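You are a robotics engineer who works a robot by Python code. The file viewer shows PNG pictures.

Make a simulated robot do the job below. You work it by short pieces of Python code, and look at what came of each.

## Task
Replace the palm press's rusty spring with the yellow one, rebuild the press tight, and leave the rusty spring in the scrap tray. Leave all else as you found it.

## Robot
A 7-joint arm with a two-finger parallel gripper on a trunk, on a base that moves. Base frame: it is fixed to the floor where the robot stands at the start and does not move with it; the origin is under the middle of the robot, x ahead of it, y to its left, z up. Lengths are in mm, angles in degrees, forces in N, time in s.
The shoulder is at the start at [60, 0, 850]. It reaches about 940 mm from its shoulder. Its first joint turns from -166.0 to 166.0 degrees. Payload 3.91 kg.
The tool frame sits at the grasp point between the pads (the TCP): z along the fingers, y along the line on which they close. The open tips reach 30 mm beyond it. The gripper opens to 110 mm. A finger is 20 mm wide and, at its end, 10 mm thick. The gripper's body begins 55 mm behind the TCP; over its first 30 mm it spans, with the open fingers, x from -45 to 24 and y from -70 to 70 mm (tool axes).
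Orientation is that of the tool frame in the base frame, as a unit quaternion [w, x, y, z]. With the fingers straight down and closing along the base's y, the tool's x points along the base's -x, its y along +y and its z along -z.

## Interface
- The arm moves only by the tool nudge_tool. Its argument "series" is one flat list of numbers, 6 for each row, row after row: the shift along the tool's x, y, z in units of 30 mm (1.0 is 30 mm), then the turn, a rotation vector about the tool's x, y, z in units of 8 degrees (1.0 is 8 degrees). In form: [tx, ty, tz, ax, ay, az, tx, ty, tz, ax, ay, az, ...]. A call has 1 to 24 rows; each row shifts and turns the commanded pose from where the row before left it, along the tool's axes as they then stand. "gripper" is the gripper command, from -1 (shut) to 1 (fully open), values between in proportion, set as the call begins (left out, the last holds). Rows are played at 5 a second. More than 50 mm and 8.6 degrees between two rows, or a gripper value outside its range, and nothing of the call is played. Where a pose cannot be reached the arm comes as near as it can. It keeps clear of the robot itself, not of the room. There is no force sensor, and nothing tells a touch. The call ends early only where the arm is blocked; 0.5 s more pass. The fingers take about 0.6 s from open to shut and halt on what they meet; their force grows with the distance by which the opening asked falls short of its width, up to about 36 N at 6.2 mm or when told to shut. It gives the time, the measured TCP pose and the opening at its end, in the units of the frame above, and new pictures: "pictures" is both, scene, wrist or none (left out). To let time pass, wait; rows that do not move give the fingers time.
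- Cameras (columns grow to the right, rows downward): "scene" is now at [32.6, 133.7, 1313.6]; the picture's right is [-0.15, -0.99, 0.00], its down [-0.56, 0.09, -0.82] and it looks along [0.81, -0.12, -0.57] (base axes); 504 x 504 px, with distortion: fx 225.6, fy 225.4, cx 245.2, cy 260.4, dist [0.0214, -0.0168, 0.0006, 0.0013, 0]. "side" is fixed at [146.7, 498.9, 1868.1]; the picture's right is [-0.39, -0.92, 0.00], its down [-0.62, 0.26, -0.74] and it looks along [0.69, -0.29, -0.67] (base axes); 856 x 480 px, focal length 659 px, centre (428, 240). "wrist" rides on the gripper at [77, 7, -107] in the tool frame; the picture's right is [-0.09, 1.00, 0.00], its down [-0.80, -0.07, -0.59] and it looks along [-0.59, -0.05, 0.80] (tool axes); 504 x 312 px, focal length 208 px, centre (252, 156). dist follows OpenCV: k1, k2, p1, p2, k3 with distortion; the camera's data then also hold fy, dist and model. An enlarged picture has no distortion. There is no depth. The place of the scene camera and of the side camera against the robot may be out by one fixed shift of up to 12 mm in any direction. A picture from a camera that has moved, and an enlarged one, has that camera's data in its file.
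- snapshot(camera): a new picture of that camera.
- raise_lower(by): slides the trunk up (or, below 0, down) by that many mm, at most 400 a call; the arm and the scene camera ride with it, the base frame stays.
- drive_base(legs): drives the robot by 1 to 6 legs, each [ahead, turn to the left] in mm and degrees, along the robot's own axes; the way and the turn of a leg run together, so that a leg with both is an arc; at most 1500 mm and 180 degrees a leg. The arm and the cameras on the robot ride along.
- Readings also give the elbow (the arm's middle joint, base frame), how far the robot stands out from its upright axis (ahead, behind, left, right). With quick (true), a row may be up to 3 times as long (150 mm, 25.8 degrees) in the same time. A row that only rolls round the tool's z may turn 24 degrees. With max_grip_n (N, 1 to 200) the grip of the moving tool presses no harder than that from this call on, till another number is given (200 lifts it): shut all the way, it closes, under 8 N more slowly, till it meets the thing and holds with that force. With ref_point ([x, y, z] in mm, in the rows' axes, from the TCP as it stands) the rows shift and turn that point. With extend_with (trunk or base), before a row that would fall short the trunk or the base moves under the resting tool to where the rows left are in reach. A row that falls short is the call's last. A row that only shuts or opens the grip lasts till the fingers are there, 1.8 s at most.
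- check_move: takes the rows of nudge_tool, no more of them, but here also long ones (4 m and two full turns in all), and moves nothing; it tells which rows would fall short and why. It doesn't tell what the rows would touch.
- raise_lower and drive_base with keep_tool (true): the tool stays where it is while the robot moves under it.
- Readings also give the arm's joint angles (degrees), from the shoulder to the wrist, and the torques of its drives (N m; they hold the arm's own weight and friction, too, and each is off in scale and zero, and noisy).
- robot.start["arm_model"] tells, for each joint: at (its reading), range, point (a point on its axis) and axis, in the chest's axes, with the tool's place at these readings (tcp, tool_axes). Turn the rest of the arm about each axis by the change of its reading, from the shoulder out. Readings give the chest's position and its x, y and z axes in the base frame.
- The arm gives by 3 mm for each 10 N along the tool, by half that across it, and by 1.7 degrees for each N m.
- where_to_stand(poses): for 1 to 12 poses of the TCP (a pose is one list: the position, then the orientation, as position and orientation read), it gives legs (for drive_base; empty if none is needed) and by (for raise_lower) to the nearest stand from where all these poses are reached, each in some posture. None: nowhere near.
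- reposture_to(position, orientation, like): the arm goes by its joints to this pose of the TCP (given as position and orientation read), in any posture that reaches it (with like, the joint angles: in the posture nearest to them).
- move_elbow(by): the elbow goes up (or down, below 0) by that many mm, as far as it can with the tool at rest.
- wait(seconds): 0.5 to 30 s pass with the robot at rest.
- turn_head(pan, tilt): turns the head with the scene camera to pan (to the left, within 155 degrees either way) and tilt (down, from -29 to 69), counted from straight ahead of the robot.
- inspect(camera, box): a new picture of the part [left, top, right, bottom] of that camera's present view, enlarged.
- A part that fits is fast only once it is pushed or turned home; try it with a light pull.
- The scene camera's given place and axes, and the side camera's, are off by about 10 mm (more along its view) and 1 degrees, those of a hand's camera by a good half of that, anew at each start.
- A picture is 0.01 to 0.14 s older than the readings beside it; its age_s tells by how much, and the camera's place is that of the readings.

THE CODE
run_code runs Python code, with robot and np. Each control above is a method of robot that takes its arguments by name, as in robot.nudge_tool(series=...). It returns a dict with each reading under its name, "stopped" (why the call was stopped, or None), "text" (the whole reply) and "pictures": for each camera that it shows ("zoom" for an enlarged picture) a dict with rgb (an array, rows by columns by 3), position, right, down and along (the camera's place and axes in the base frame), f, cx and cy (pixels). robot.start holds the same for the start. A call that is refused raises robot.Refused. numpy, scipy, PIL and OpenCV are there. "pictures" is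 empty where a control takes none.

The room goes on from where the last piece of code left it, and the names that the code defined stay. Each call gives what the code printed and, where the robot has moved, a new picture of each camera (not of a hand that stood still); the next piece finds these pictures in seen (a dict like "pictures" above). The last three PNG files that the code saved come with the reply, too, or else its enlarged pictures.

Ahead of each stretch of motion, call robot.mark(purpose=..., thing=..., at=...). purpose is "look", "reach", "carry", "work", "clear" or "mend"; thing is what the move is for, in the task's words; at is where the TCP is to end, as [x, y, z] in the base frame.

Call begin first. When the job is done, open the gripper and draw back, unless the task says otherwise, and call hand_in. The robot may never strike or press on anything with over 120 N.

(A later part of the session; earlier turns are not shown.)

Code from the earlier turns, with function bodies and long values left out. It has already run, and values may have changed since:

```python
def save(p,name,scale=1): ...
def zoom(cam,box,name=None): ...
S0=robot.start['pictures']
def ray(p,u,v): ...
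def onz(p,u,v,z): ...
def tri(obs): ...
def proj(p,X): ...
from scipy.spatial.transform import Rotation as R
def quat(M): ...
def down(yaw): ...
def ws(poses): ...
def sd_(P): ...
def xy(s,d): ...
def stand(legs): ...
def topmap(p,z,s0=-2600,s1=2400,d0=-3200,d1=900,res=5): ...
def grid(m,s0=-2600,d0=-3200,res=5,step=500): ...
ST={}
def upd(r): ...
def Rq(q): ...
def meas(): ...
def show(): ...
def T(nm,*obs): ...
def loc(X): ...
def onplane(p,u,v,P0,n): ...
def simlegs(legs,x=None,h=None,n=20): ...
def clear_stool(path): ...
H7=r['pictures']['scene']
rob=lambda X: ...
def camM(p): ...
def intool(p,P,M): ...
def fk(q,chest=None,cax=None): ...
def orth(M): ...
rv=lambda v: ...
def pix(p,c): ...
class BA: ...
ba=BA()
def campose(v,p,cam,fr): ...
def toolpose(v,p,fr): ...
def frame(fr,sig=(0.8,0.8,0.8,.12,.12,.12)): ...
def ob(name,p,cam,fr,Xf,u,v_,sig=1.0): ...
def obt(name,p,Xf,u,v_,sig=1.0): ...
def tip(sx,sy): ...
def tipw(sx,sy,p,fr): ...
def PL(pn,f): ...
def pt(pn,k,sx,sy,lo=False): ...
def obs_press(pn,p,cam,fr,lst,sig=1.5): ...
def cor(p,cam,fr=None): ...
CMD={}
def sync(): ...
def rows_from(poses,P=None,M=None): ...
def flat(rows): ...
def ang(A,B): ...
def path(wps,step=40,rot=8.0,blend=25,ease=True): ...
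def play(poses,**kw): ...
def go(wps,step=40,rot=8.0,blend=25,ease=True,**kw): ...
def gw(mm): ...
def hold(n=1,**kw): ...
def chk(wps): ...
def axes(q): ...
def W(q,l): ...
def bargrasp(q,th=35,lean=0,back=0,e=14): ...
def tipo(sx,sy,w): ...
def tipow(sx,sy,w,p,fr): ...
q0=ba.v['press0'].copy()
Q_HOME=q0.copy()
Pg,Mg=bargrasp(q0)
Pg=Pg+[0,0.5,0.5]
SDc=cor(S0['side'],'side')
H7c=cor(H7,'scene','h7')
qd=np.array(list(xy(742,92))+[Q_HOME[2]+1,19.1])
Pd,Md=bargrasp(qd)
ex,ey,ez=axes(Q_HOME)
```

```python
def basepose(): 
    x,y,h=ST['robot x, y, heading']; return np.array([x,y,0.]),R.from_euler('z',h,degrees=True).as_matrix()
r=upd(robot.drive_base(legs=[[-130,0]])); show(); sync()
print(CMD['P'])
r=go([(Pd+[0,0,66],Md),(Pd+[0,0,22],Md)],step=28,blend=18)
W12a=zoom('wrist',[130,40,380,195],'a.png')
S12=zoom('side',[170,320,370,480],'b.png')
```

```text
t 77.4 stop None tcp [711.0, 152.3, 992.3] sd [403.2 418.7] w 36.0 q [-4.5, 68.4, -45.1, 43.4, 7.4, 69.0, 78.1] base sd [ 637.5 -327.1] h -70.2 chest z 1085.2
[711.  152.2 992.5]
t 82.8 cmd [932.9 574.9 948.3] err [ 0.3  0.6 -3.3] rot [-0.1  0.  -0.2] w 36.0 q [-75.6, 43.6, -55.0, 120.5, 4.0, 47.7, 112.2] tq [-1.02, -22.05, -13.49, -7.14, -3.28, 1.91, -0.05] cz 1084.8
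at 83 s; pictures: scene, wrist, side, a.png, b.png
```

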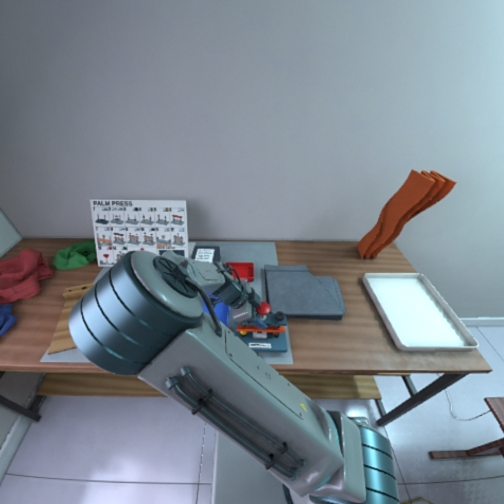

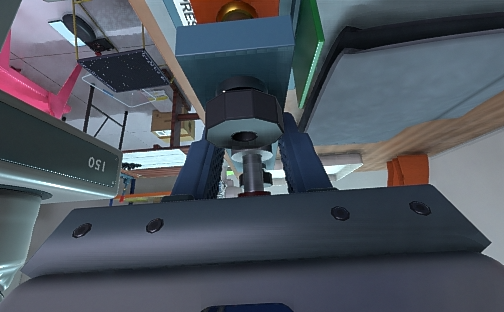

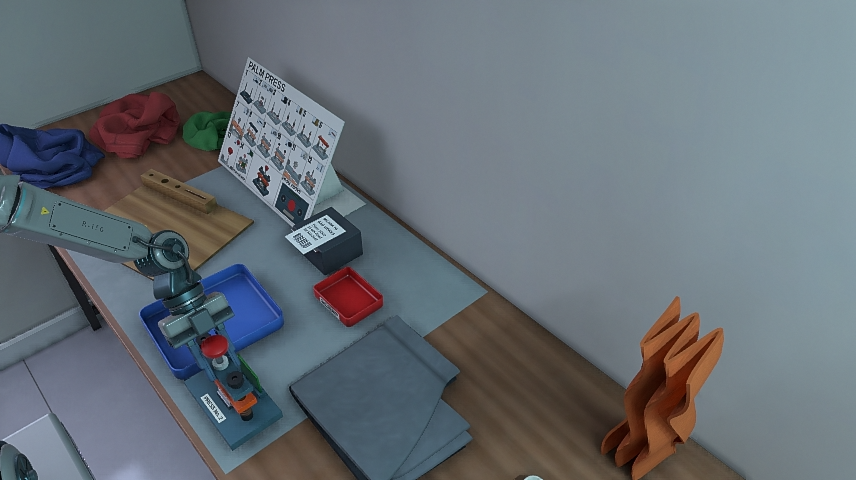

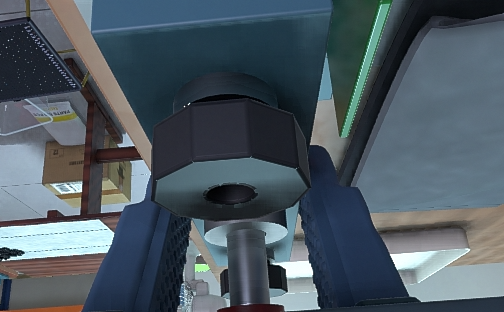

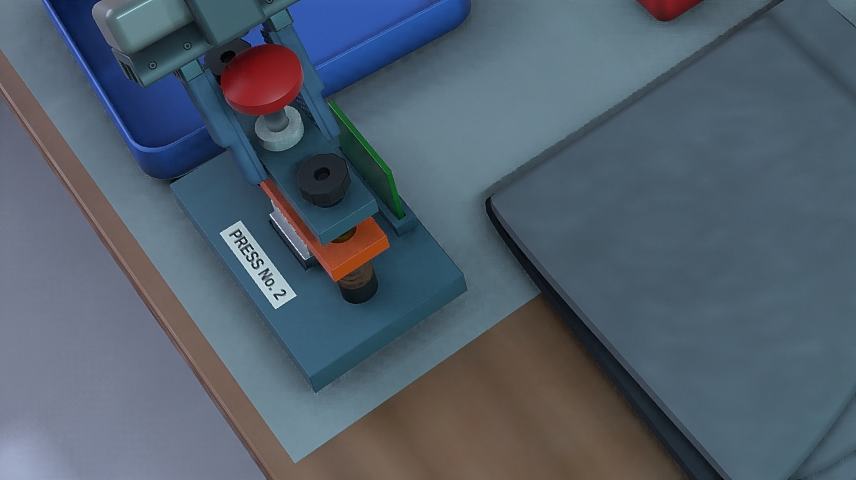

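```python
S12c=cor(S12,'side'); ZT=803
print([sd_(onz(S12c,u,v,ZT+16+19)) for u,v in [(170,183),(312,377),(467,277)]],'mat',sd_(onz(S12c,295,463,ZT)),sd_(onz(S12c,540,294,ZT)))
print('tray foot',[sd_(onz(S12c,u,v,ZT+3)) for u,v in [(165,179),(455,27)]],'rim',[sd_(onz(S12c,u,v,ZT+32)) for u,v in [(160,149),(380,28)]])
```

```text
[array([835.2,  40.8]), array([654.9,  39.7]), array([652.1, 142.9])] mat [635.4   9.8] [634.6 178.5]
tray foot [array([866.9,  44.4]), array([850.8, 254.1])] rim [array([866.3,  48.5]), array([860.1, 205.8])]
at 83 s; pictures: none, as the robot has not moved
```

```python
r=go([(Pd+[0,0,-2],Md)],step=5)
S13=zoom('side',[170,330,330,470],'b.png')
```

```text
t 84.2 cmd [932.9 574.9 924.3] err [2.2 1.5 2.7] rot [-0.3  0.6 -0.2] w 36.0 q [-74.4, 46.3, -53.1, 120.1, 5.2, 46.1, 112.5] tq [0.42, -19.33, -10.48, -4.25, -1.99, 1.41, -0.16] cz 1084.8
at 84 s; pictures: scene, wrist, side, b.png
```

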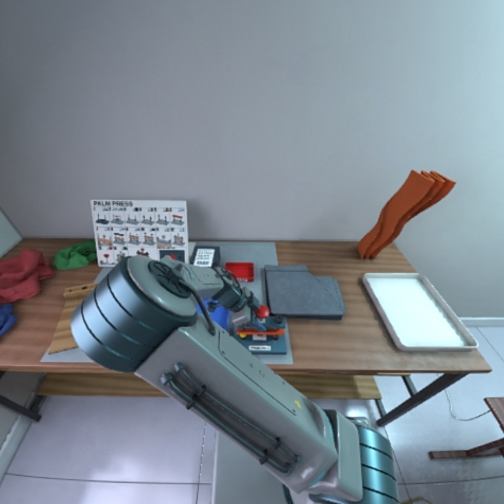

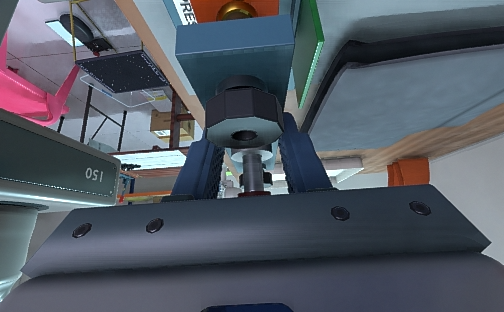

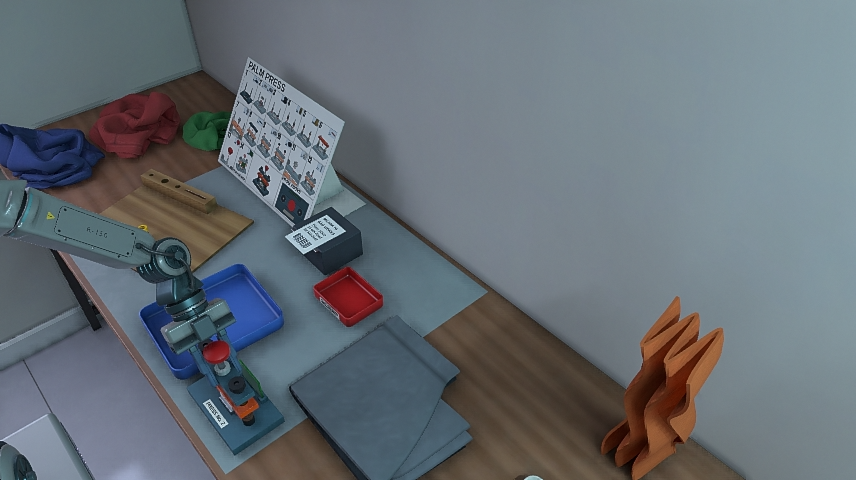

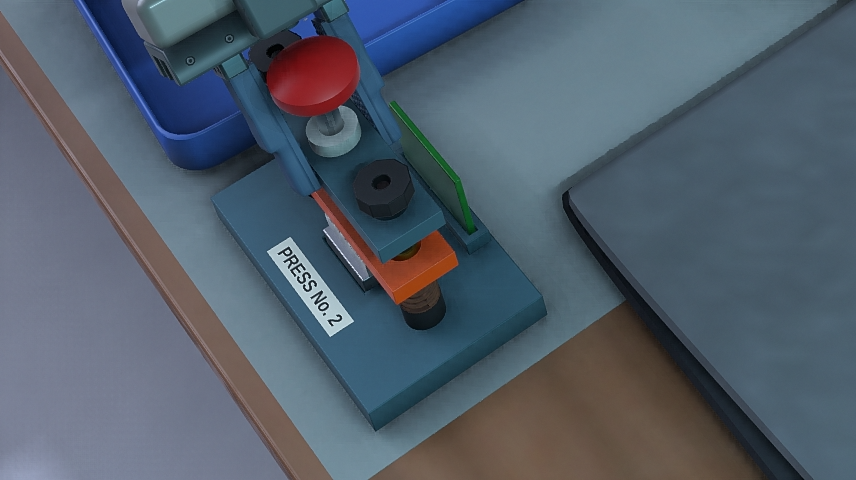

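```python
G_WORK=(Pd.copy(),Md.copy()); BASE_PUT=list(ST['robot x, y, heading'])
ex,ey,ez=axes(qd); MV=np.stack([ex,ey,-ez],1)
Pup=W(qd,[0,20,250])
robot.mark(purpose='clear',thing='palm press',at=[round(float(v)) for v in Pup])
r=hold(1,gripper=gw(70))
r=go([(Pd-75*Md[:,2],Md),(Pup,MV)],step=35,blend=30)
RK=zoom('side',[120,160,240,250],'a.png')
W13=zoom('wrist',[130,0,380,155],'b.png'); S14=zoom('side',[170,330,330,470],'c.png')
```

```text
t 85.6 cmd [932.9 574.9 924.3] err [ 0.4  2.4 -2.5] rot [ 0.1 -0.2 -0.2] w 69.9 q [-73.6, 46.1, -52.4, 120.5, 5.9, 45.1, 112.0] tq [-0.48, -16.2, -5.64, -3.11, -0.52, 0.35, -0.17] cz 1085.4
t 87.7 cmd [ 930.8  553.  1069.9] err [-1.   0.5 -2.1] rot [-0.4  0.1  0. ] w 69.9 q [-64.2, 14.1, -55.8, 118.8, 14.2, 53.7, 91.3] tq [-0.55, -8.93, -2.21, -6.47, -0.11, 0.03, -0.17] cz 1085.4
at 88 s; pictures: scene, wrist, side, a.png, b.png, c.png
```

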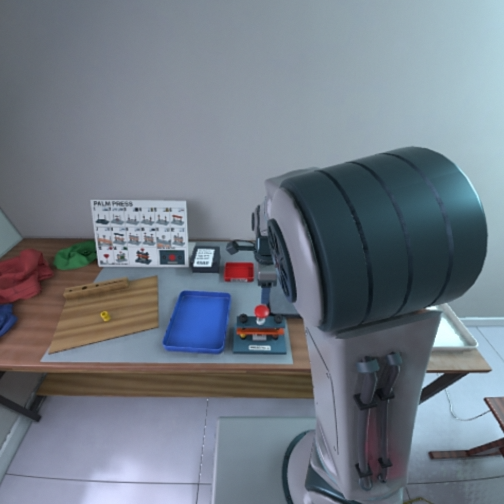

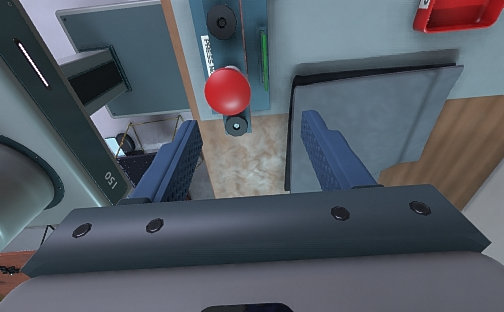

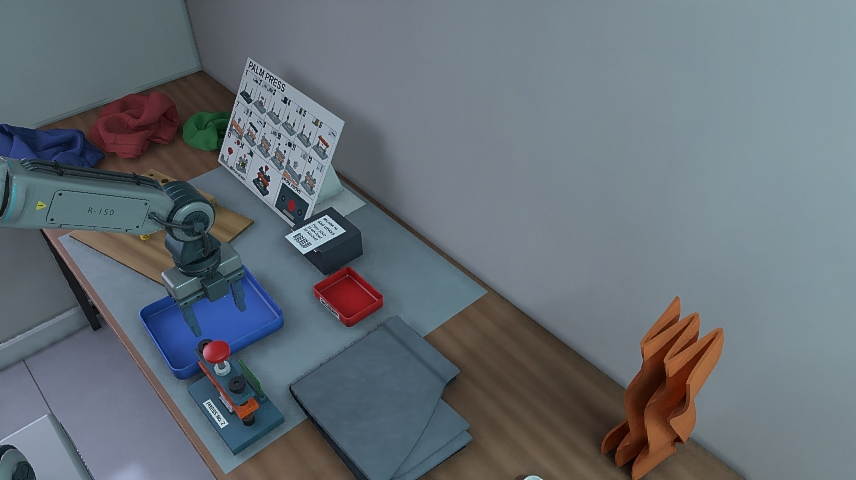

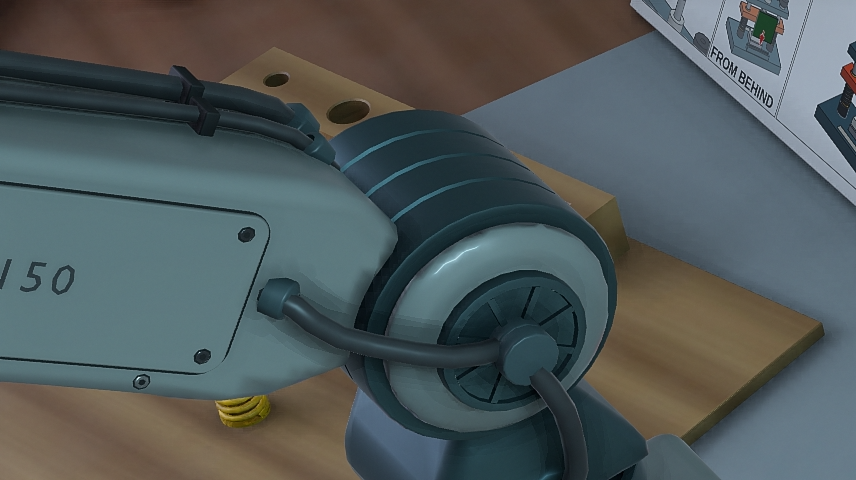

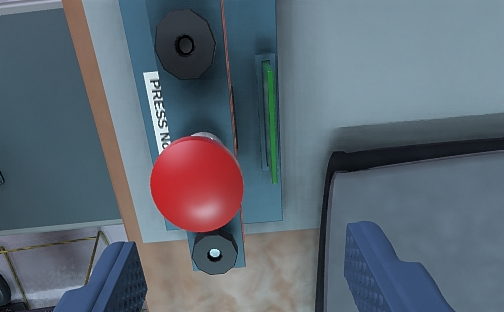

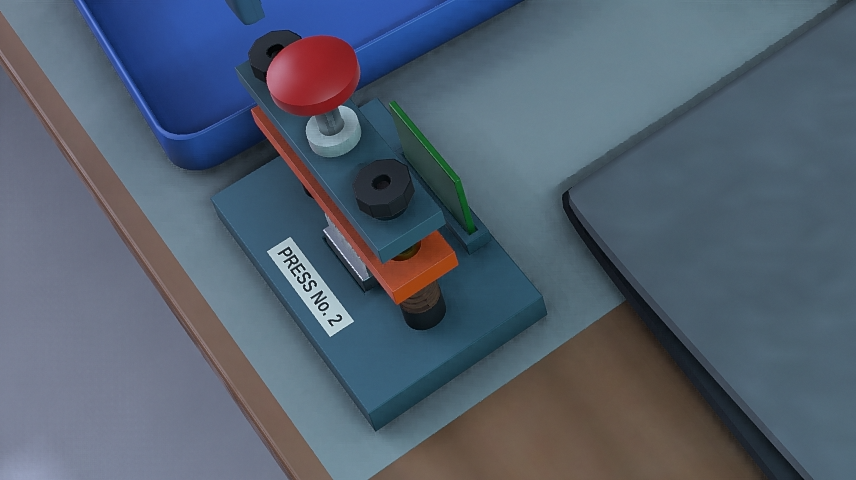

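```python
HR=zoom('scene',[55,265,125,335],'a.png')
HP=zoom('scene',[220,290,300,370],'b.png')
HS=zoom('scene',[190,235,270,315],'c.png')
CARD=dict(S0['side']); CARD.update(f=1758.4,cx=822.7,cy=506.7)
CARDc=cor(CARD,'side'); RKc=cor(RK,'side')
for z in (835,840,845): print(z,[sd_(onz(CARDc,u,v,z)) for u,v in [(85,333),(121,349),(155,364)]])
```

```text
835 [array([1499.6,  277.9]), array([1451.4,  292.7]), array([1407.1,  306.5])]
840 [array([1492.3,  276. ]), array([1444.3,  290.8]), array([1400.1,  304.5])]
845 [array([1484.9,  274.1]), array([1437.2,  288.8]), array([1393.2,  302.5])]
at 88 s; pictures: a.png, b.png, c.png
```

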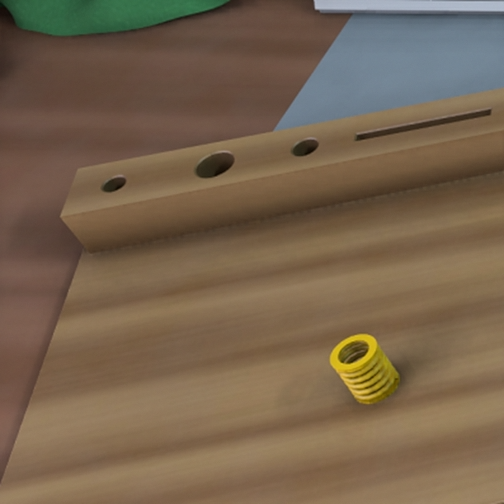

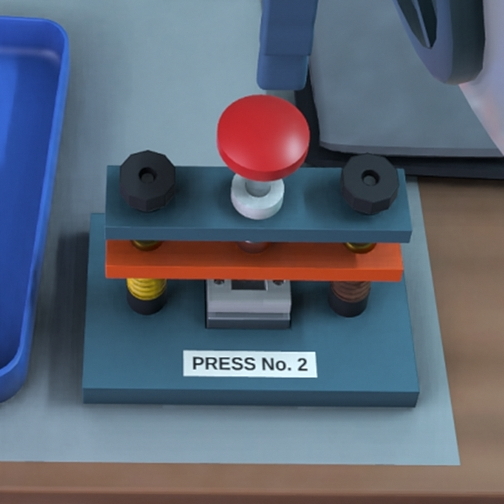

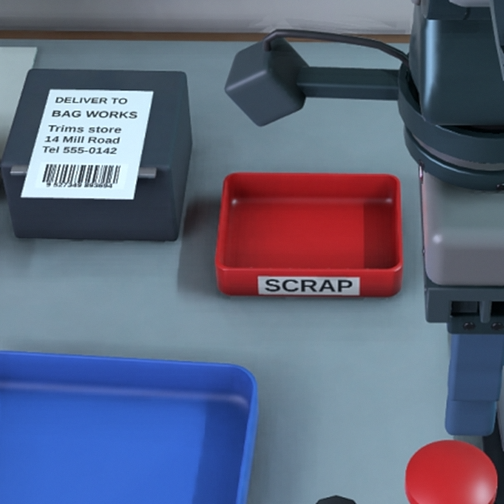

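```python
HRc=cor(HR,'scene');HSc=cor(HS,'scene')
h1=T('hole1',(HRc,114,183),(RKc,276,80));h2=T('hole2',(HRc,215,164),(RKc,349,111));h3=T('hole3',(HRc,306,147),(CARDc,155,364))
print('diam', np.linalg.norm(onz(RKc,263,82,h1[2])-onz(RKc,290,78,h1[2])),np.linalg.norm(onz(RKc,327,114,h1[2])-onz(RKc,371,108,h1[2])),np.linalg.norm(onz(HRc,291,151,h1[2])-onz(HRc,320,143,h1[2])),np.linalg.norm(onz(HRc,195,170,h1[2])-onz(HRc,235,158,h1[2])),np.linalg.norm(onz(HRc,101,187,h1[2])-onz(HRc,127,179,h1[2])))
sp=T('spring top',(HRc,353,353),(CARDc,61,473))
scr=[onz(HSc,u,v,ZT+28) for u,v in [(224,174),(402,175),(217,265),(402,267)]]; print([sd_(p) for p in scr]); SCR=np.mean(scr,0); print(SCR,sd_(SCR))
for st in ((1000,-260),(1050,-250),(1080,-250)):
    sh=np.array([st[0],st[1]+60]); print(st,[round(np.linalg.norm(sd_(p)-sh)) for p in (qd,h3,sp,SCR)])
for legs in ([[-420,-70],[0,120],[450,-50]],[[-440,-75],[0,130],[450,-55.7]]):
    p=simlegs(legs); print(sd_(p[19][0]),sd_(p[-1][0]),p[-1][1],clear_stool(p))
```

```text
hole1 [1678.1  642.2  848.9] sd [1477.4  272.2] [0.6, 0.6]
hole2 [1639.2  612.4  848.1] sd [1430.9  287.6] [1.0, 1.0]
hole3 [1601.2  586.   848.9] sd [1386.3  300.1] [1.0, 1.0]
diam 12.53492320516877 20.301526287558424 14.552628339454314 19.523604593071823 12.301474749482825
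spring top [1475.1  683.2  845.6] sd [1298.9  167. ] [1.4, 1.4]
[array([882.8, 460.5]), array([752.2, 461.1]), array([881.1, 368.2]), array([754.3, 367.8])]
[1101.2  291.9  831. ] [817.6 414.4]
(1000, -260) [390, 632, 473, 641]
(1050, -250) [418, 594, 435, 648]
(1080, -250) [440, 578, 419, 659]
[ 859.8 -652.9] [1048.8 -260.2] -70.19999999999999 44.98974670398769
[ 882.7 -654.9] [1084.8 -272.4] -70.89999999999995 44.558364580570014
at 88 s; pictures: none, as the robot has not moved
```

```python
robot.mark(purpose='reach',thing='palm press knob',at=[round(float(v)) for v in W(qd,[0,0,165])])
r=upd(robot.drive_base(legs=[[-420,-70],[0,120],[450,-50]])); show(); sync()
BASE_WORK=list(ST['robot x, y, heading'])
H15=r['pictures']['scene']
W15=robot.snapshot(camera='wrist')['pictures']['wrist']
```

```text
t 99.1 stop None tcp [1339.4, 615.6, 1068.4] sd [1148.6  186.5] w 69.9 q [-64.1, 14.1, -55.7, 118.8, 14.1, 53.7, 91.5] base sd [1044.3 -254.4] h -70.5 chest z 1085.4
at 99 s; pictures: scene, wrist, side
```

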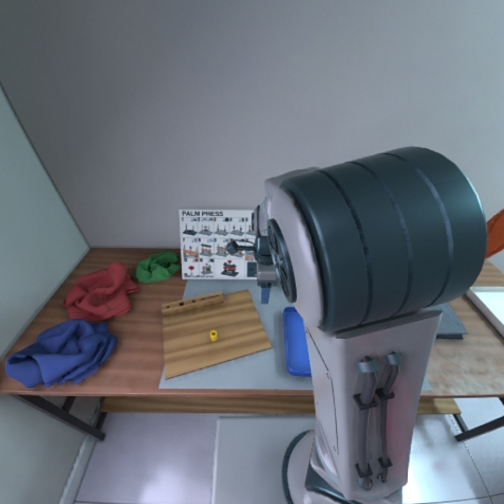

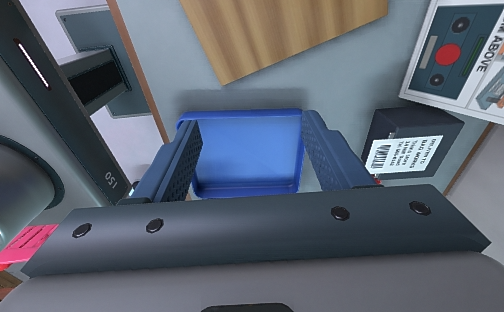

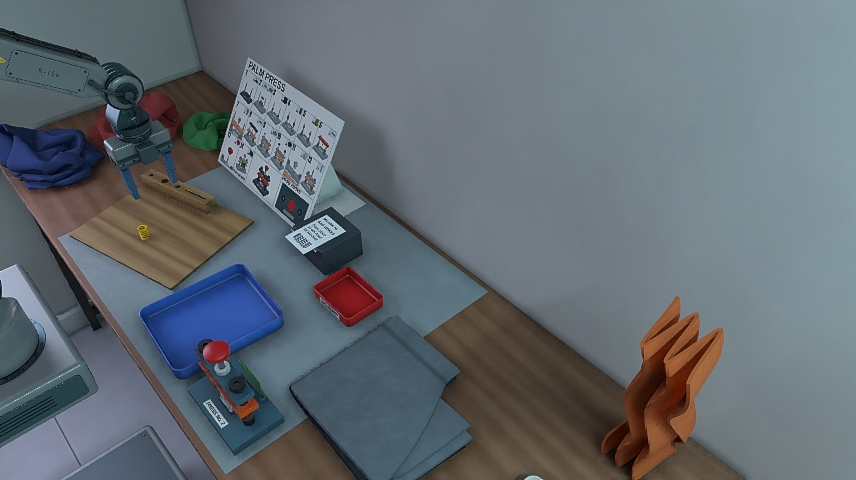

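```python
RK2=zoom('side',[125,160,235,250],'a.png'); HR2=zoom('scene',[160,280,240,360])
ba.par('press1',qd.copy())
obs_press('press1',S14,'side',None,[('base',1,-1,0,211,197),('base',-1,-1,0,371,416),('base',-1,-1,1,376,431),('base',-1,1,0,544,297),('base',-1,1,1,546,314),('bar',1,-1,0,236,67),('bar',-1,-1,0,380,251),('bar',-1,1,0,443,212),('plate',-1,-1,0,394,292),('plate',-1,1,0,456,253),('nut',-1,0,0,381,181)],2)
obs_press('press1',HP,'scene','h13',[('base',1,-1,0,82,388),('base',1,-1,1,84,404),('base',-1,-1,0,420,391),('base',-1,-1,1,415,407),('base',1,1,0,90,213),('bar',1,1,0,107,165),('bar',1,-1,0,105,226),('bar',-1,-1,0,412,230),('bar',-1,1,0,405,169),('plate',1,-1,0,105,265),('plate',-1,-1,0,403,269),('nut',1,0,0,147,175),('nut',-1,0,0,370,178)],2)
obs_press('press1',W13,'wrist','w13',[('nut',1,0,0,184,44),('nut',-1,0,0,215,254),('bar',-1,-1,0,193,271),('bar',-1,1,0,245,267),('base',-1,1,0,282,220),('base',-1,-1,0,165,230)],1.5)
ba.solve()
for k in ('side','scene','wrist','press0','press1','base','bar','plate','nut'): print(k,ba.v[k],ba.sig[k])
q1=ba.v['press1'].copy(); ex,ey,ez=axes(q1); MV=np.stack([ex,ey,-ez],1)
r=go([(W(q1,[20,0,245]),MV),(W(q1,[0,0,212]),MV)],step=48,blend=50,gripper=gw(62))
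W16=zoom('wrist',[130,0,380,155],'b.png'); H16=zoom('scene',[360,290,450,380],'c.png')
```

```text
cost 35.7 n 277
side [ -3.9   8.4 -15.5  -0.4  -0.2  -0. ] [2.5 2.3 2.4 0.1 0.1 0.1]
scene [-8.6  2.9 -6.8  0.1  0.6  0. ] [2.5 1.9 2.3 0.1 0.1 0.2]
wrist [-1.   1.3 10.7  0.4  0.8  0.5] [0.4 0.5 0.9 0.2 0.1 0.1]
press0 [751.8  14.6 818.6  16.3] [0.9 0.9 1.2 0.2]
press1 [927.1 573.4 818.   18.8] [1.  0.9 1.5 0.2]
base [88.3 52.1 16.3] [0.3 0.2 0.6]
bar [76.  17.8 98.9 87.5] [0.3 0.2 0.5 0.6]
plate [76.2 17.7 62.3 50.6] [0.3 0.3 0.6 0.8]
nut [ 55.2 117.3] [0.3 0.6]
t 102.3 cmd [ 927.1  573.4 1030. ] err [-0.5 -1.9 -0.6] rot [-0.4  0.1  0.3] w 62.0 q [-1.7, 24.2, -58.6, 118.0, 26.6, 51.6, 19.0] tq [-0.27, -11.36, -3.15, -5.78, -0.06, 0.12, -0.15] cz 1085.4
at 102 s; pictures: scene, wrist, side, a.png, b.png, c.png
```

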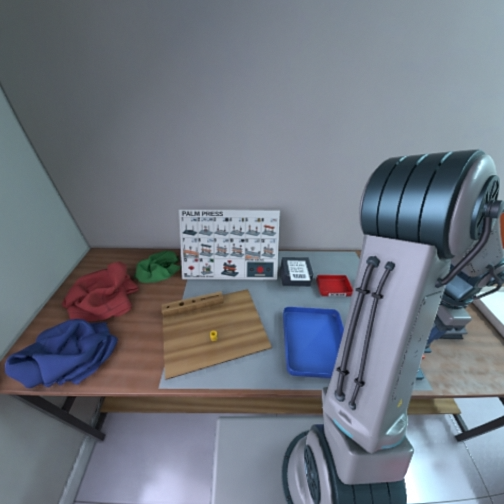

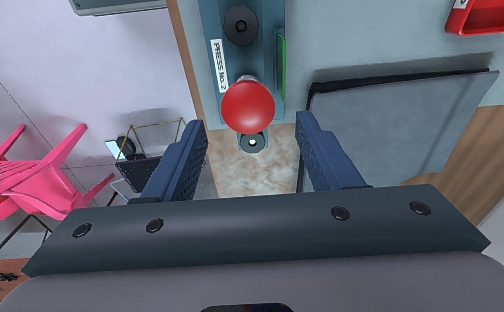

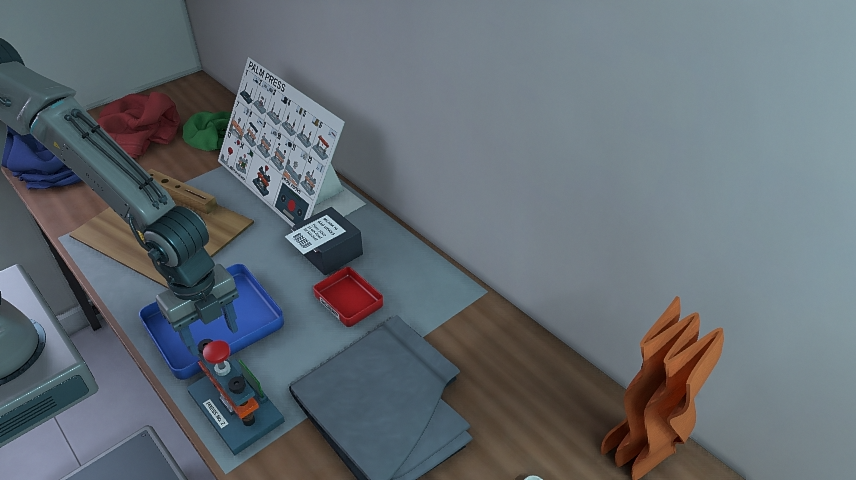

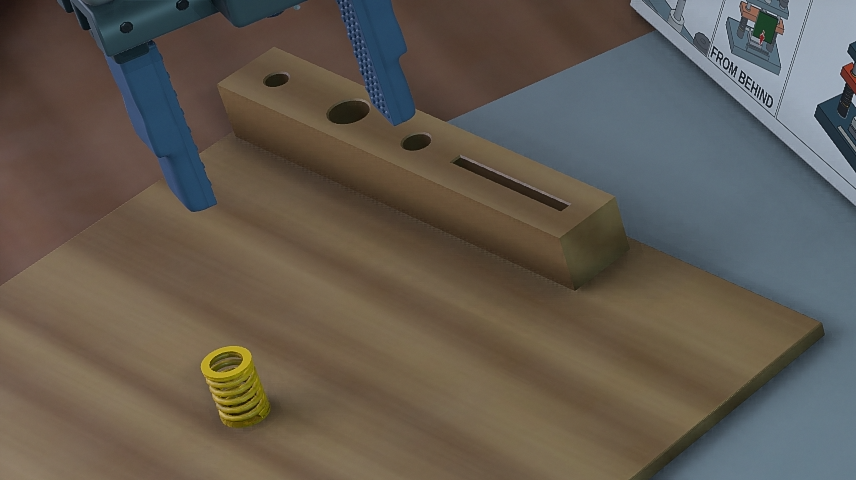

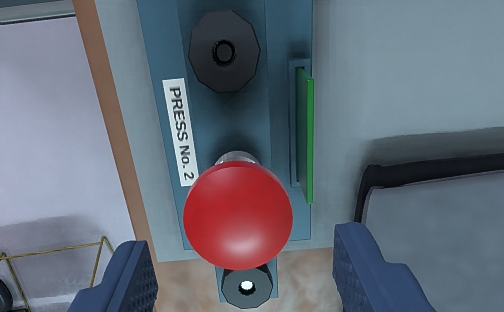

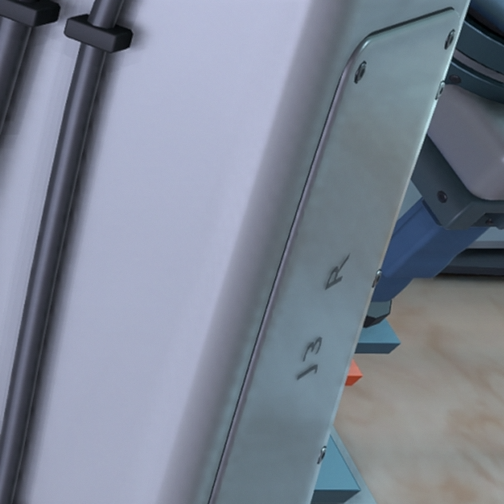

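```python
W16a=zoom('wrist',[200,0,284,52],'a.png'); W16b=zoom('wrist',[210,112,294,164],'b.png'); S16=zoom('side',[165,330,305,410],'c.png')
print(W16a['f'],W16a['cx'],W16a['cy'])
```

```text
1245.1 312.0 936.0
at 102 s; pictures: a.png, b.png, c.png
```

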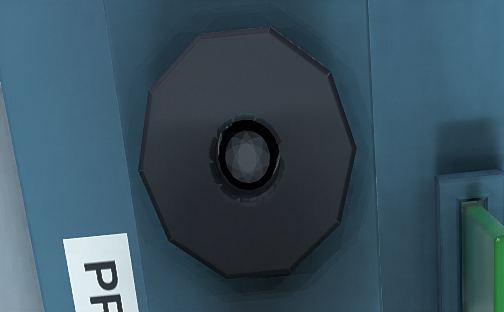

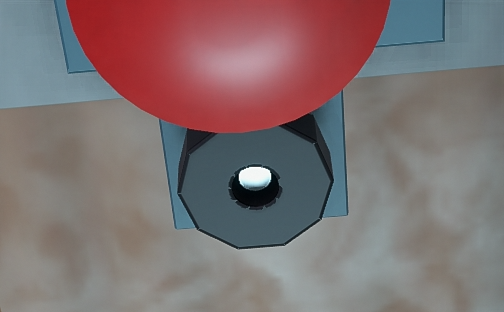

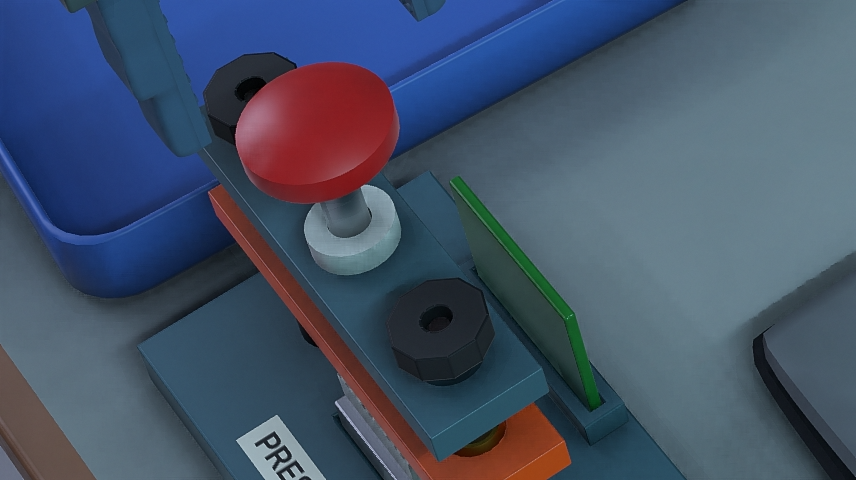

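```python
obs_press('press1',W16a,'wrist','w16',[('nut',1,0,0,245,159.5)],1.5)
obs_press('press1',W16b,'wrist','w16',[('nut',-1,0,0,255.5,186),('bar',-1,-1,0,175,229),('bar',-1,1,0,348,215),('base',-1,-1,0,67,72),('base',-1,1,0,445,41)],1.5)
obs_press('press1',S16,'side',None,[('base',1,-1,0,138,346),('base',1,1,0,429,171),('bar',-1,-1,0,432,433),('bar',-1,1,0,542,368),('plate',1,-1,0,208,191),('plate',-1,1,0,565,443),('nut',-1,0,0,436,318)],2)
ba.solve()
for k in ('side','scene','wrist','press1','base','bar','plate','nut','n_w16'): print(k,ba.v[k],ba.sig[k])
q1=ba.v['press1'].copy(); ex,ey,ez=axes(q1); MV=np.stack([ex,ey,-ez],1)
def L(X,q=None):
    q=q1 if q is None else q; ex,ey,ez=axes(q); d=np.array(X)-q[:3]; return np.array([d@ex,d@ey,d@ez])
Pt,Mt=toolpose(ba.v,W16a,'w16'); print('tool seen',L(Pt),'cmd',L(CMD['P']),np.degrees(R.from_matrix(Mt@CMD['M'].T).as_rotvec()))
def corners(p,pts,z,c):
    A=[];Rr=[]
    for u,v in pts:
        l=L(onz(p,u,v,q1[2]+z))[:2]-c; A.append(np.degrees(np.arctan2(l[1],l[0]))); Rr.append(np.linalg.norm(l))
    A=np.array(A); ph=np.degrees(np.angle(np.exp(1j*np.radians(A*10)).mean()))/10; return ph,np.array(Rr)
Wac=cor(W16a,'wrist','w16');Wbc=cor(W16b,'wrist','w16')
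print('nutL corner phase',corners(Wac,[(198,33),(270,26),(329,72),(356,147),(343,226),(294,275),(221,279),(165,239),(138,170),(147,91)],116.6,np.array([55.2,0])))
print('nutR',corners(Wbc,[(178,193),(198,229),(239,249),(286,245),(323,218),(334,179),(187,154),(317,143)],116.6,np.array([-55.2,0])))
S16c=cor(S16,'side')
print('post tip R',L(onplane(Wbc,255,178,W(q1,[-55.2,0,0]),ex)))
print('guard',L(tri([(S16c,457,178),(Wac,474,207)])[0]),L(onplane(S16c,571,318,W(q1,[0,39,0]),ey)))
print('knob top',L(onplane(S16c,318,118,W(q1,[0,0,0]),ex)))
```

```text
cost 41.5 n 309
  big press1sideNonebar-1-10 [-0.3  2.4]
side [ -4.3   8.  -14.9  -0.4  -0.2  -0. ] [2.1 2.  2.1 0.1 0.1 0.1]
scene [-8.1  2.7 -6.5  0.1  0.6  0. ] [2.4 1.8 2.1 0.1 0.1 0.2]
wrist [-0.9  1.1 10.7  0.3  0.8  0.5] [0.4 0.4 0.8 0.1 0.1 0.1]
press1 [926.5 573.4 818.8  18.9] [0.7 0.6 1.2 0.1]
base [88.3 52.1 16.4] [0.2 0.2 0.6]
bar [75.9 17.8 98.9 87.4] [0.2 0.1 0.5 0.5]
plate [76.3 17.7 62.1 50.5] [0.3 0.3 0.5 0.8]
nut [ 55.  117.3] [0.2 0.5]
n_w16 [ 0.5  0.  -0.1  0.  -0.  -0. ] [0.7 0.6 0.7 0.1 0.1 0.1]
tool seen [ -0.9   1.2 212. ] cmd [  0.6   0.2 211.2] [-0.3  0.1  0.1]
nutL corner phase (np.float64(-17.755150714911174), array([14.4, 14.5, 14.4, 14.7, 15.3, 15.3, 14.9, 14.8, 14.4, 14.4]))
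nutR (np.float64(17.463042258528354), array([14.4, 14.6, 14.9, 15. , 15. , 14.6, 14.1, 14.2]))
post tip R [-55.2   0.1 114.3]
guard [38.7 41.7 51. ] [-47.4  39.   73. ]
knob top [ -0.    1.  154.8]
at 102 s; pictures: none, as the robot has not moved
```

```python
def mk(p,t,P): robot.mark(purpose=p,thing=t,at=[round(float(v)) for v in P])
P_KNOB=W(q1,[0.5,-0.5,162])
mk('reach','palm press knob and plunger',P_KNOB)
r=go([(P_KNOB,MV)],step=22,gripper=gw(58))
r=hold(1,gripper=-1)
W17=zoom('wrist',[130,0,380,195],'a.png')
mk('carry','palm press knob and plunger',h3+[0,0,70])
r=go([(P_KNOB+[0,0,18],MV)],step=6)
W18=zoom('wrist',[130,0,380,195],'b.png'); S18=zoom('side',[160,310,310,420],'c.png')
```

```text
t 103.4 cmd [926.8 574.  980.8] err [-0.7 -1.4 -1.3] rot [0.3 0.3 0.1] w 57.8 q [3.1, 29.0, -53.0, 120.6, 32.3, 45.7, 14.5] tq [-0.4, -13.83, -3.65, -4.59, 0.0, -0.02, -0.21] cz 1085.4
t 104.4 cmd [926.8 574.  980.8] err [-0.8 -1.2 -1.1] rot [-0.   0.2  0.1] w 42.7 q [3.2, 28.9, -52.9, 120.7, 32.4, 45.6, 14.3] tq [-0.16, -13.93, -3.51, -5.17, 0.04, 0.1, -0.21] cz 1085.4
t 105.5 cmd [926.8 574.  998.8] err [-0.1 -1.7 -0.7] rot [-0.   0.1  0.1] w 42.7 q [1.6, 27.1, -54.8, 120.0, 30.0, 47.6, 16.2] tq [-0.83, -13.99, -4.03, -5.78, -0.08, 0.14, -0.1] cz 1085.4
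at 106 s; pictures: scene, wrist, side, a.png, b.png, c.png
```

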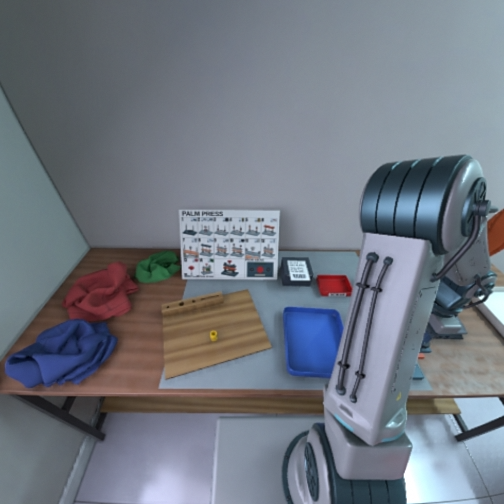

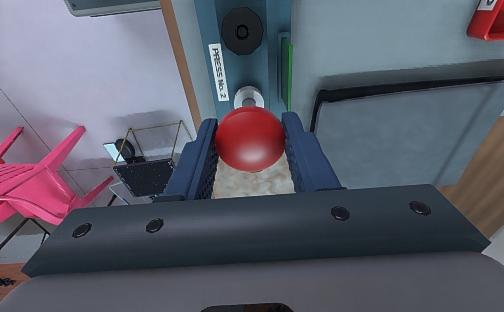

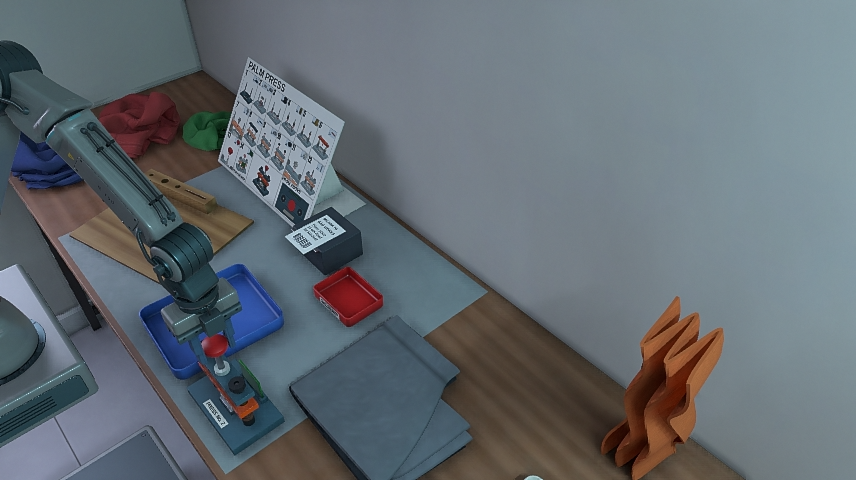

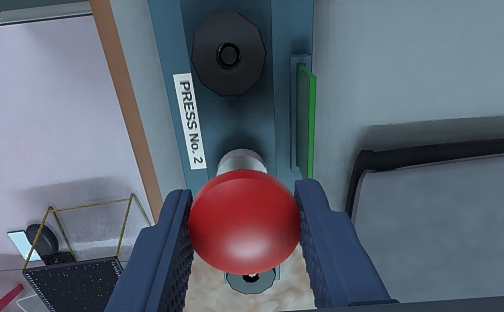

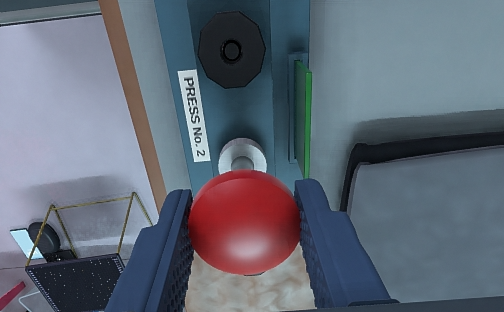

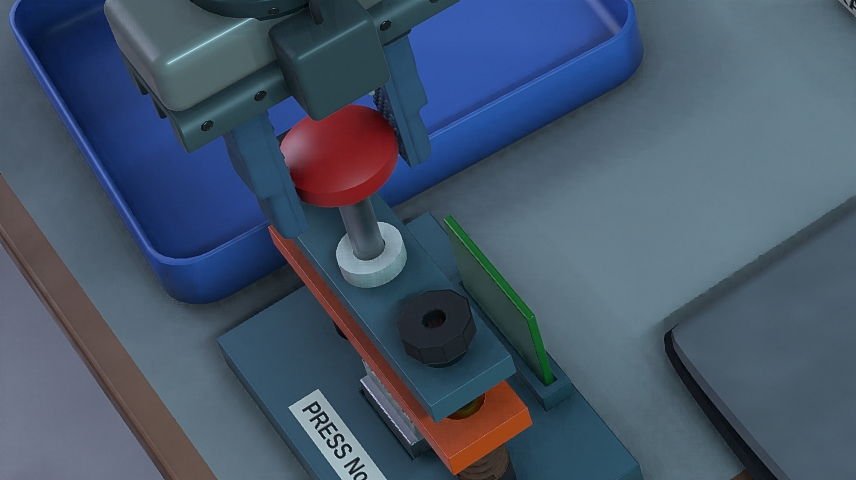

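```python
HRc=cor(HR,'scene','h13');RK2c=cor(RK2,'side')
h3=T('hole3',(HRc,306,147),(RK2c,416,142)); sp=T('spring top',(HRc,353,353),(RK2c,227,361))
Ph=h3+[0,0,91+22]
r=go([(P_KNOB+[0,0,85],MV),(np.r_[h3[:2],P_KNOB[2]+60],MV),(Ph,MV)],step=45,blend=28)
W19=zoom('wrist',[200,50,300,112],'a.png'); S19=zoom('side',[120,120,240,210],'b.png'); H19=zoom('scene',[160,265,220,325],'c.png')
```

```text
hole3 [1610.9  586.6  841.7] sd [1395.7  302.7] [0.3, 0.3]
spring top [1483.7  684.9  838.3] sd [1307.6  168.3] [0.6, 0.6]
t 110.0 cmd [1610.9  586.6  954.7] err [-0.2 -2.4 -1.1] rot [0.1 0.  0.1] w 42.7 q [-58.6, 52.8, -42.0, 78.2, 36.9, 62.9, 101.7] tq [0.23, -23.98, -5.16, -5.57, -0.1, -0.01, -0.14] cz 1085.1
at 110 s; pictures: scene, wrist, side, a.png, b.png, c.png
```

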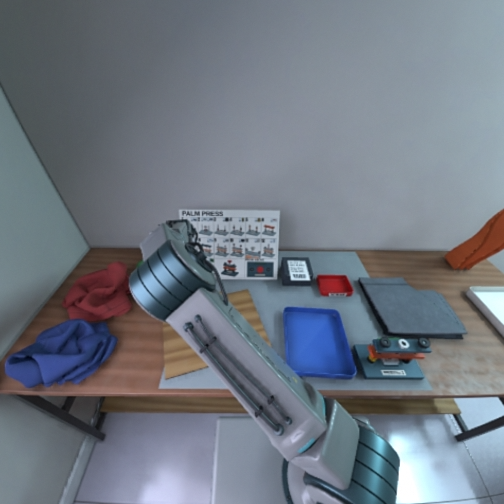

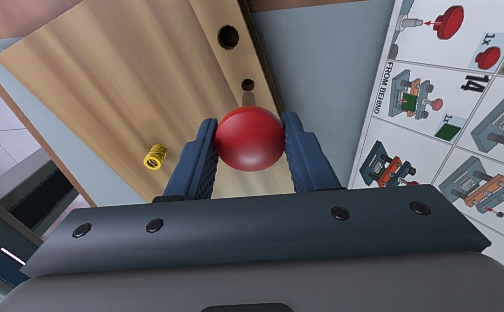

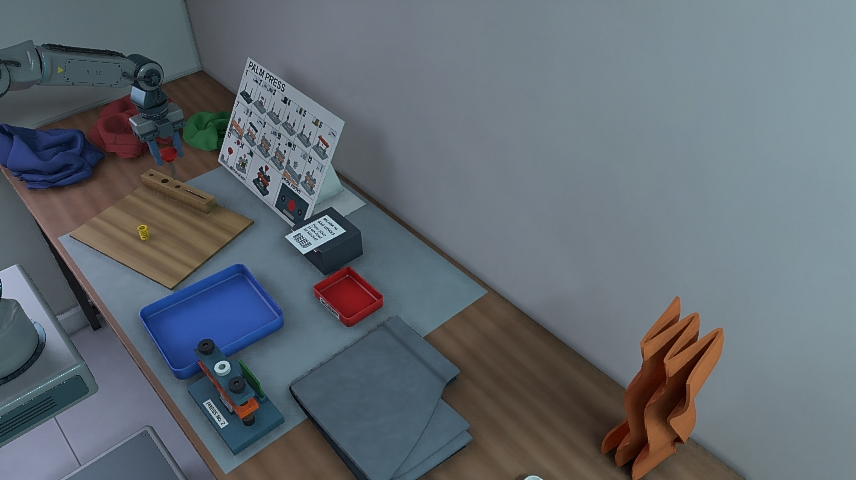

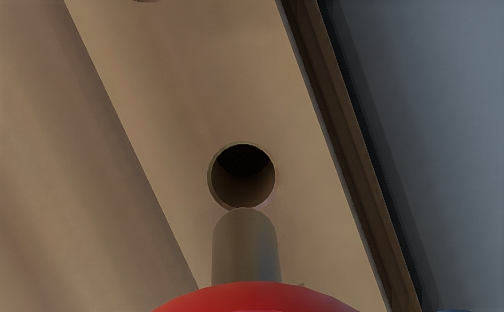

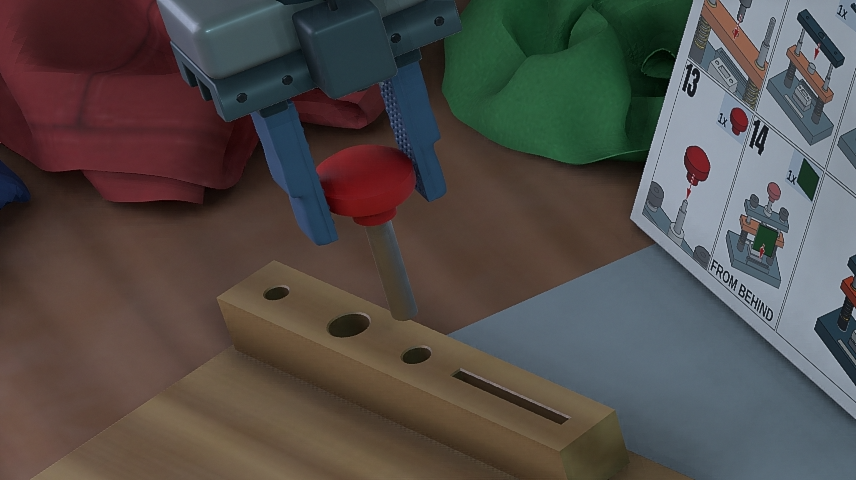

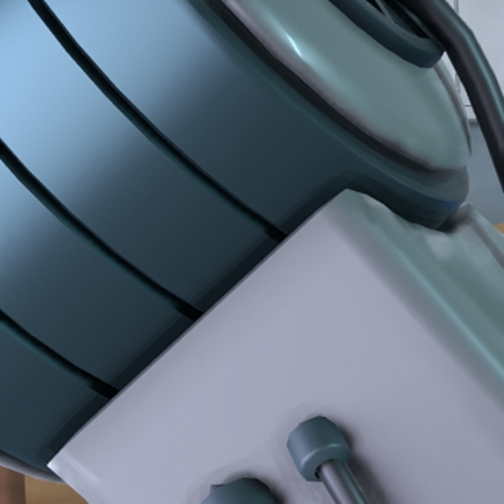

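```python
W19c=cor(W19,'wrist');S19c=cor(S19,'side')
ph,e1=tri([(W19c,241.5,176.5),(S19c,416,355)]); pe,e2=tri([(W19c,244,238),(S19c,403.5,311)])
print(ph,e1,pe,e2,'diff',L(ph)-L(pe),'end in tool',L(pe)-L(CMD['P']))
print('hole d',np.linalg.norm(onz(W19c,207.5,177,ph[2])-onz(W19c,275.5,176,ph[2])),'rod d',np.linalg.norm(onz(W19c,213,240,pe[2])-onz(W19c,276,236,pe[2])))
print('wrist only',L(onz(W19c,241.5,176.5,ph[2]))-L(onz(W19c,244,238,pe[2])))
```

```text
[1613.2  586.7  840.6] [0.0, 0.0] [1610.8  585.7  868.2] [0.1, 0.1] diff [  2.5  -0.1 -27.6] end in tool [ -0.4   0.9 -86.5]
hole d 13.765513365190955 rod d 11.522706560025474
wrist only [  2.6  -0.2 -27.6]
at 110 s; pictures: none, as the robot has not moved
```

```python
r=go([(CMD['P']+2.5*ex-0.1*ey+[0,0,-24],MV)],step=12)
W20=zoom('wrist',[208,62,292,114],'a.png'); S20=zoom('side',[125,140,235,215],'b.png')
```

```text
t 111.1 cmd [1613.2  587.6  930.7] err [ 0.4 -2.3  0.5] rot [-0.   0.1  0.1] w 42.7 q [-58.8, 55.3, -42.2, 78.3, 39.0, 61.3, 100.8] tq [-0.35, -24.06, -4.8, -6.14, -0.11, 0.15, -0.12] cz 1084.9
at 111 s; pictures: scene, wrist, side, a.png, b.png
```

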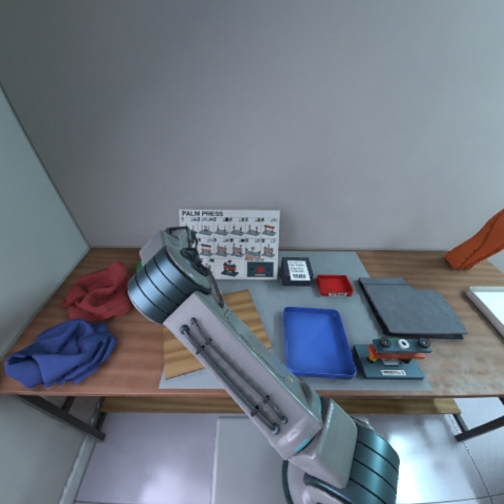

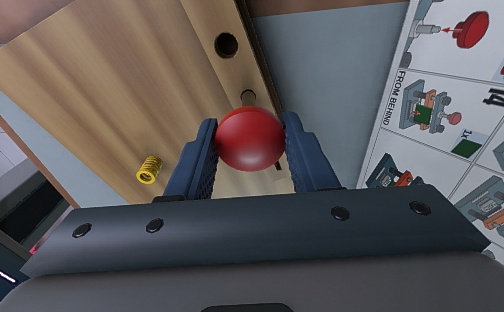

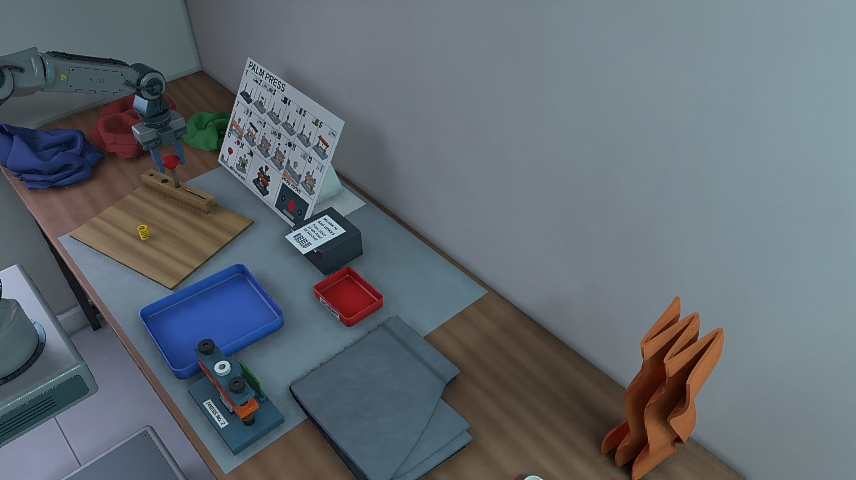

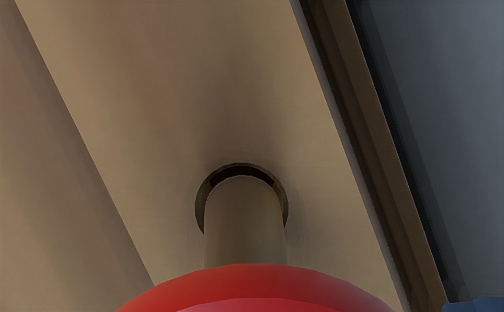

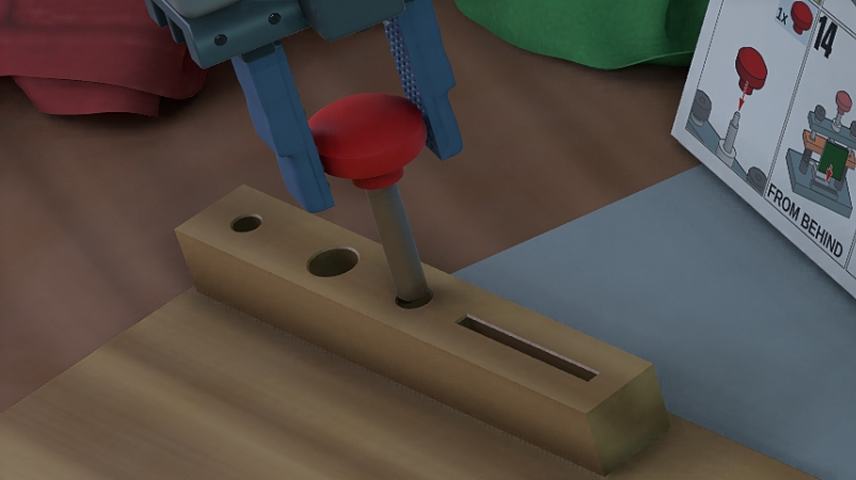

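```python
Pfar=onplane(W19c,243,178,ph-6.7*ex,ex); dep=ph[2]-Pfar[2]; print('depth',dep)
dep=float(np.clip(dep,15,28))
r=go([(CMD['P']+[0,0,-3.6-dep+0.5],MV)],step=8)
S21=zoom('side',[125,140,235,215],'b.png')
```

```text
depth 20.532467666042294
t 112.2 cmd [1613.2  587.6  907.1] err [-1.2 -2.4  0. ] rot [0.1 0.  0.1] w 42.7 q [-58.2, 56.9, -40.9, 79.1, 40.0, 58.9, 100.1] tq [0.01, -24.48, -5.65, -5.28, -0.08, -0.04, -0.17] cz 1085.0
at 112 s; pictures: scene, wrist, side, b.png
```

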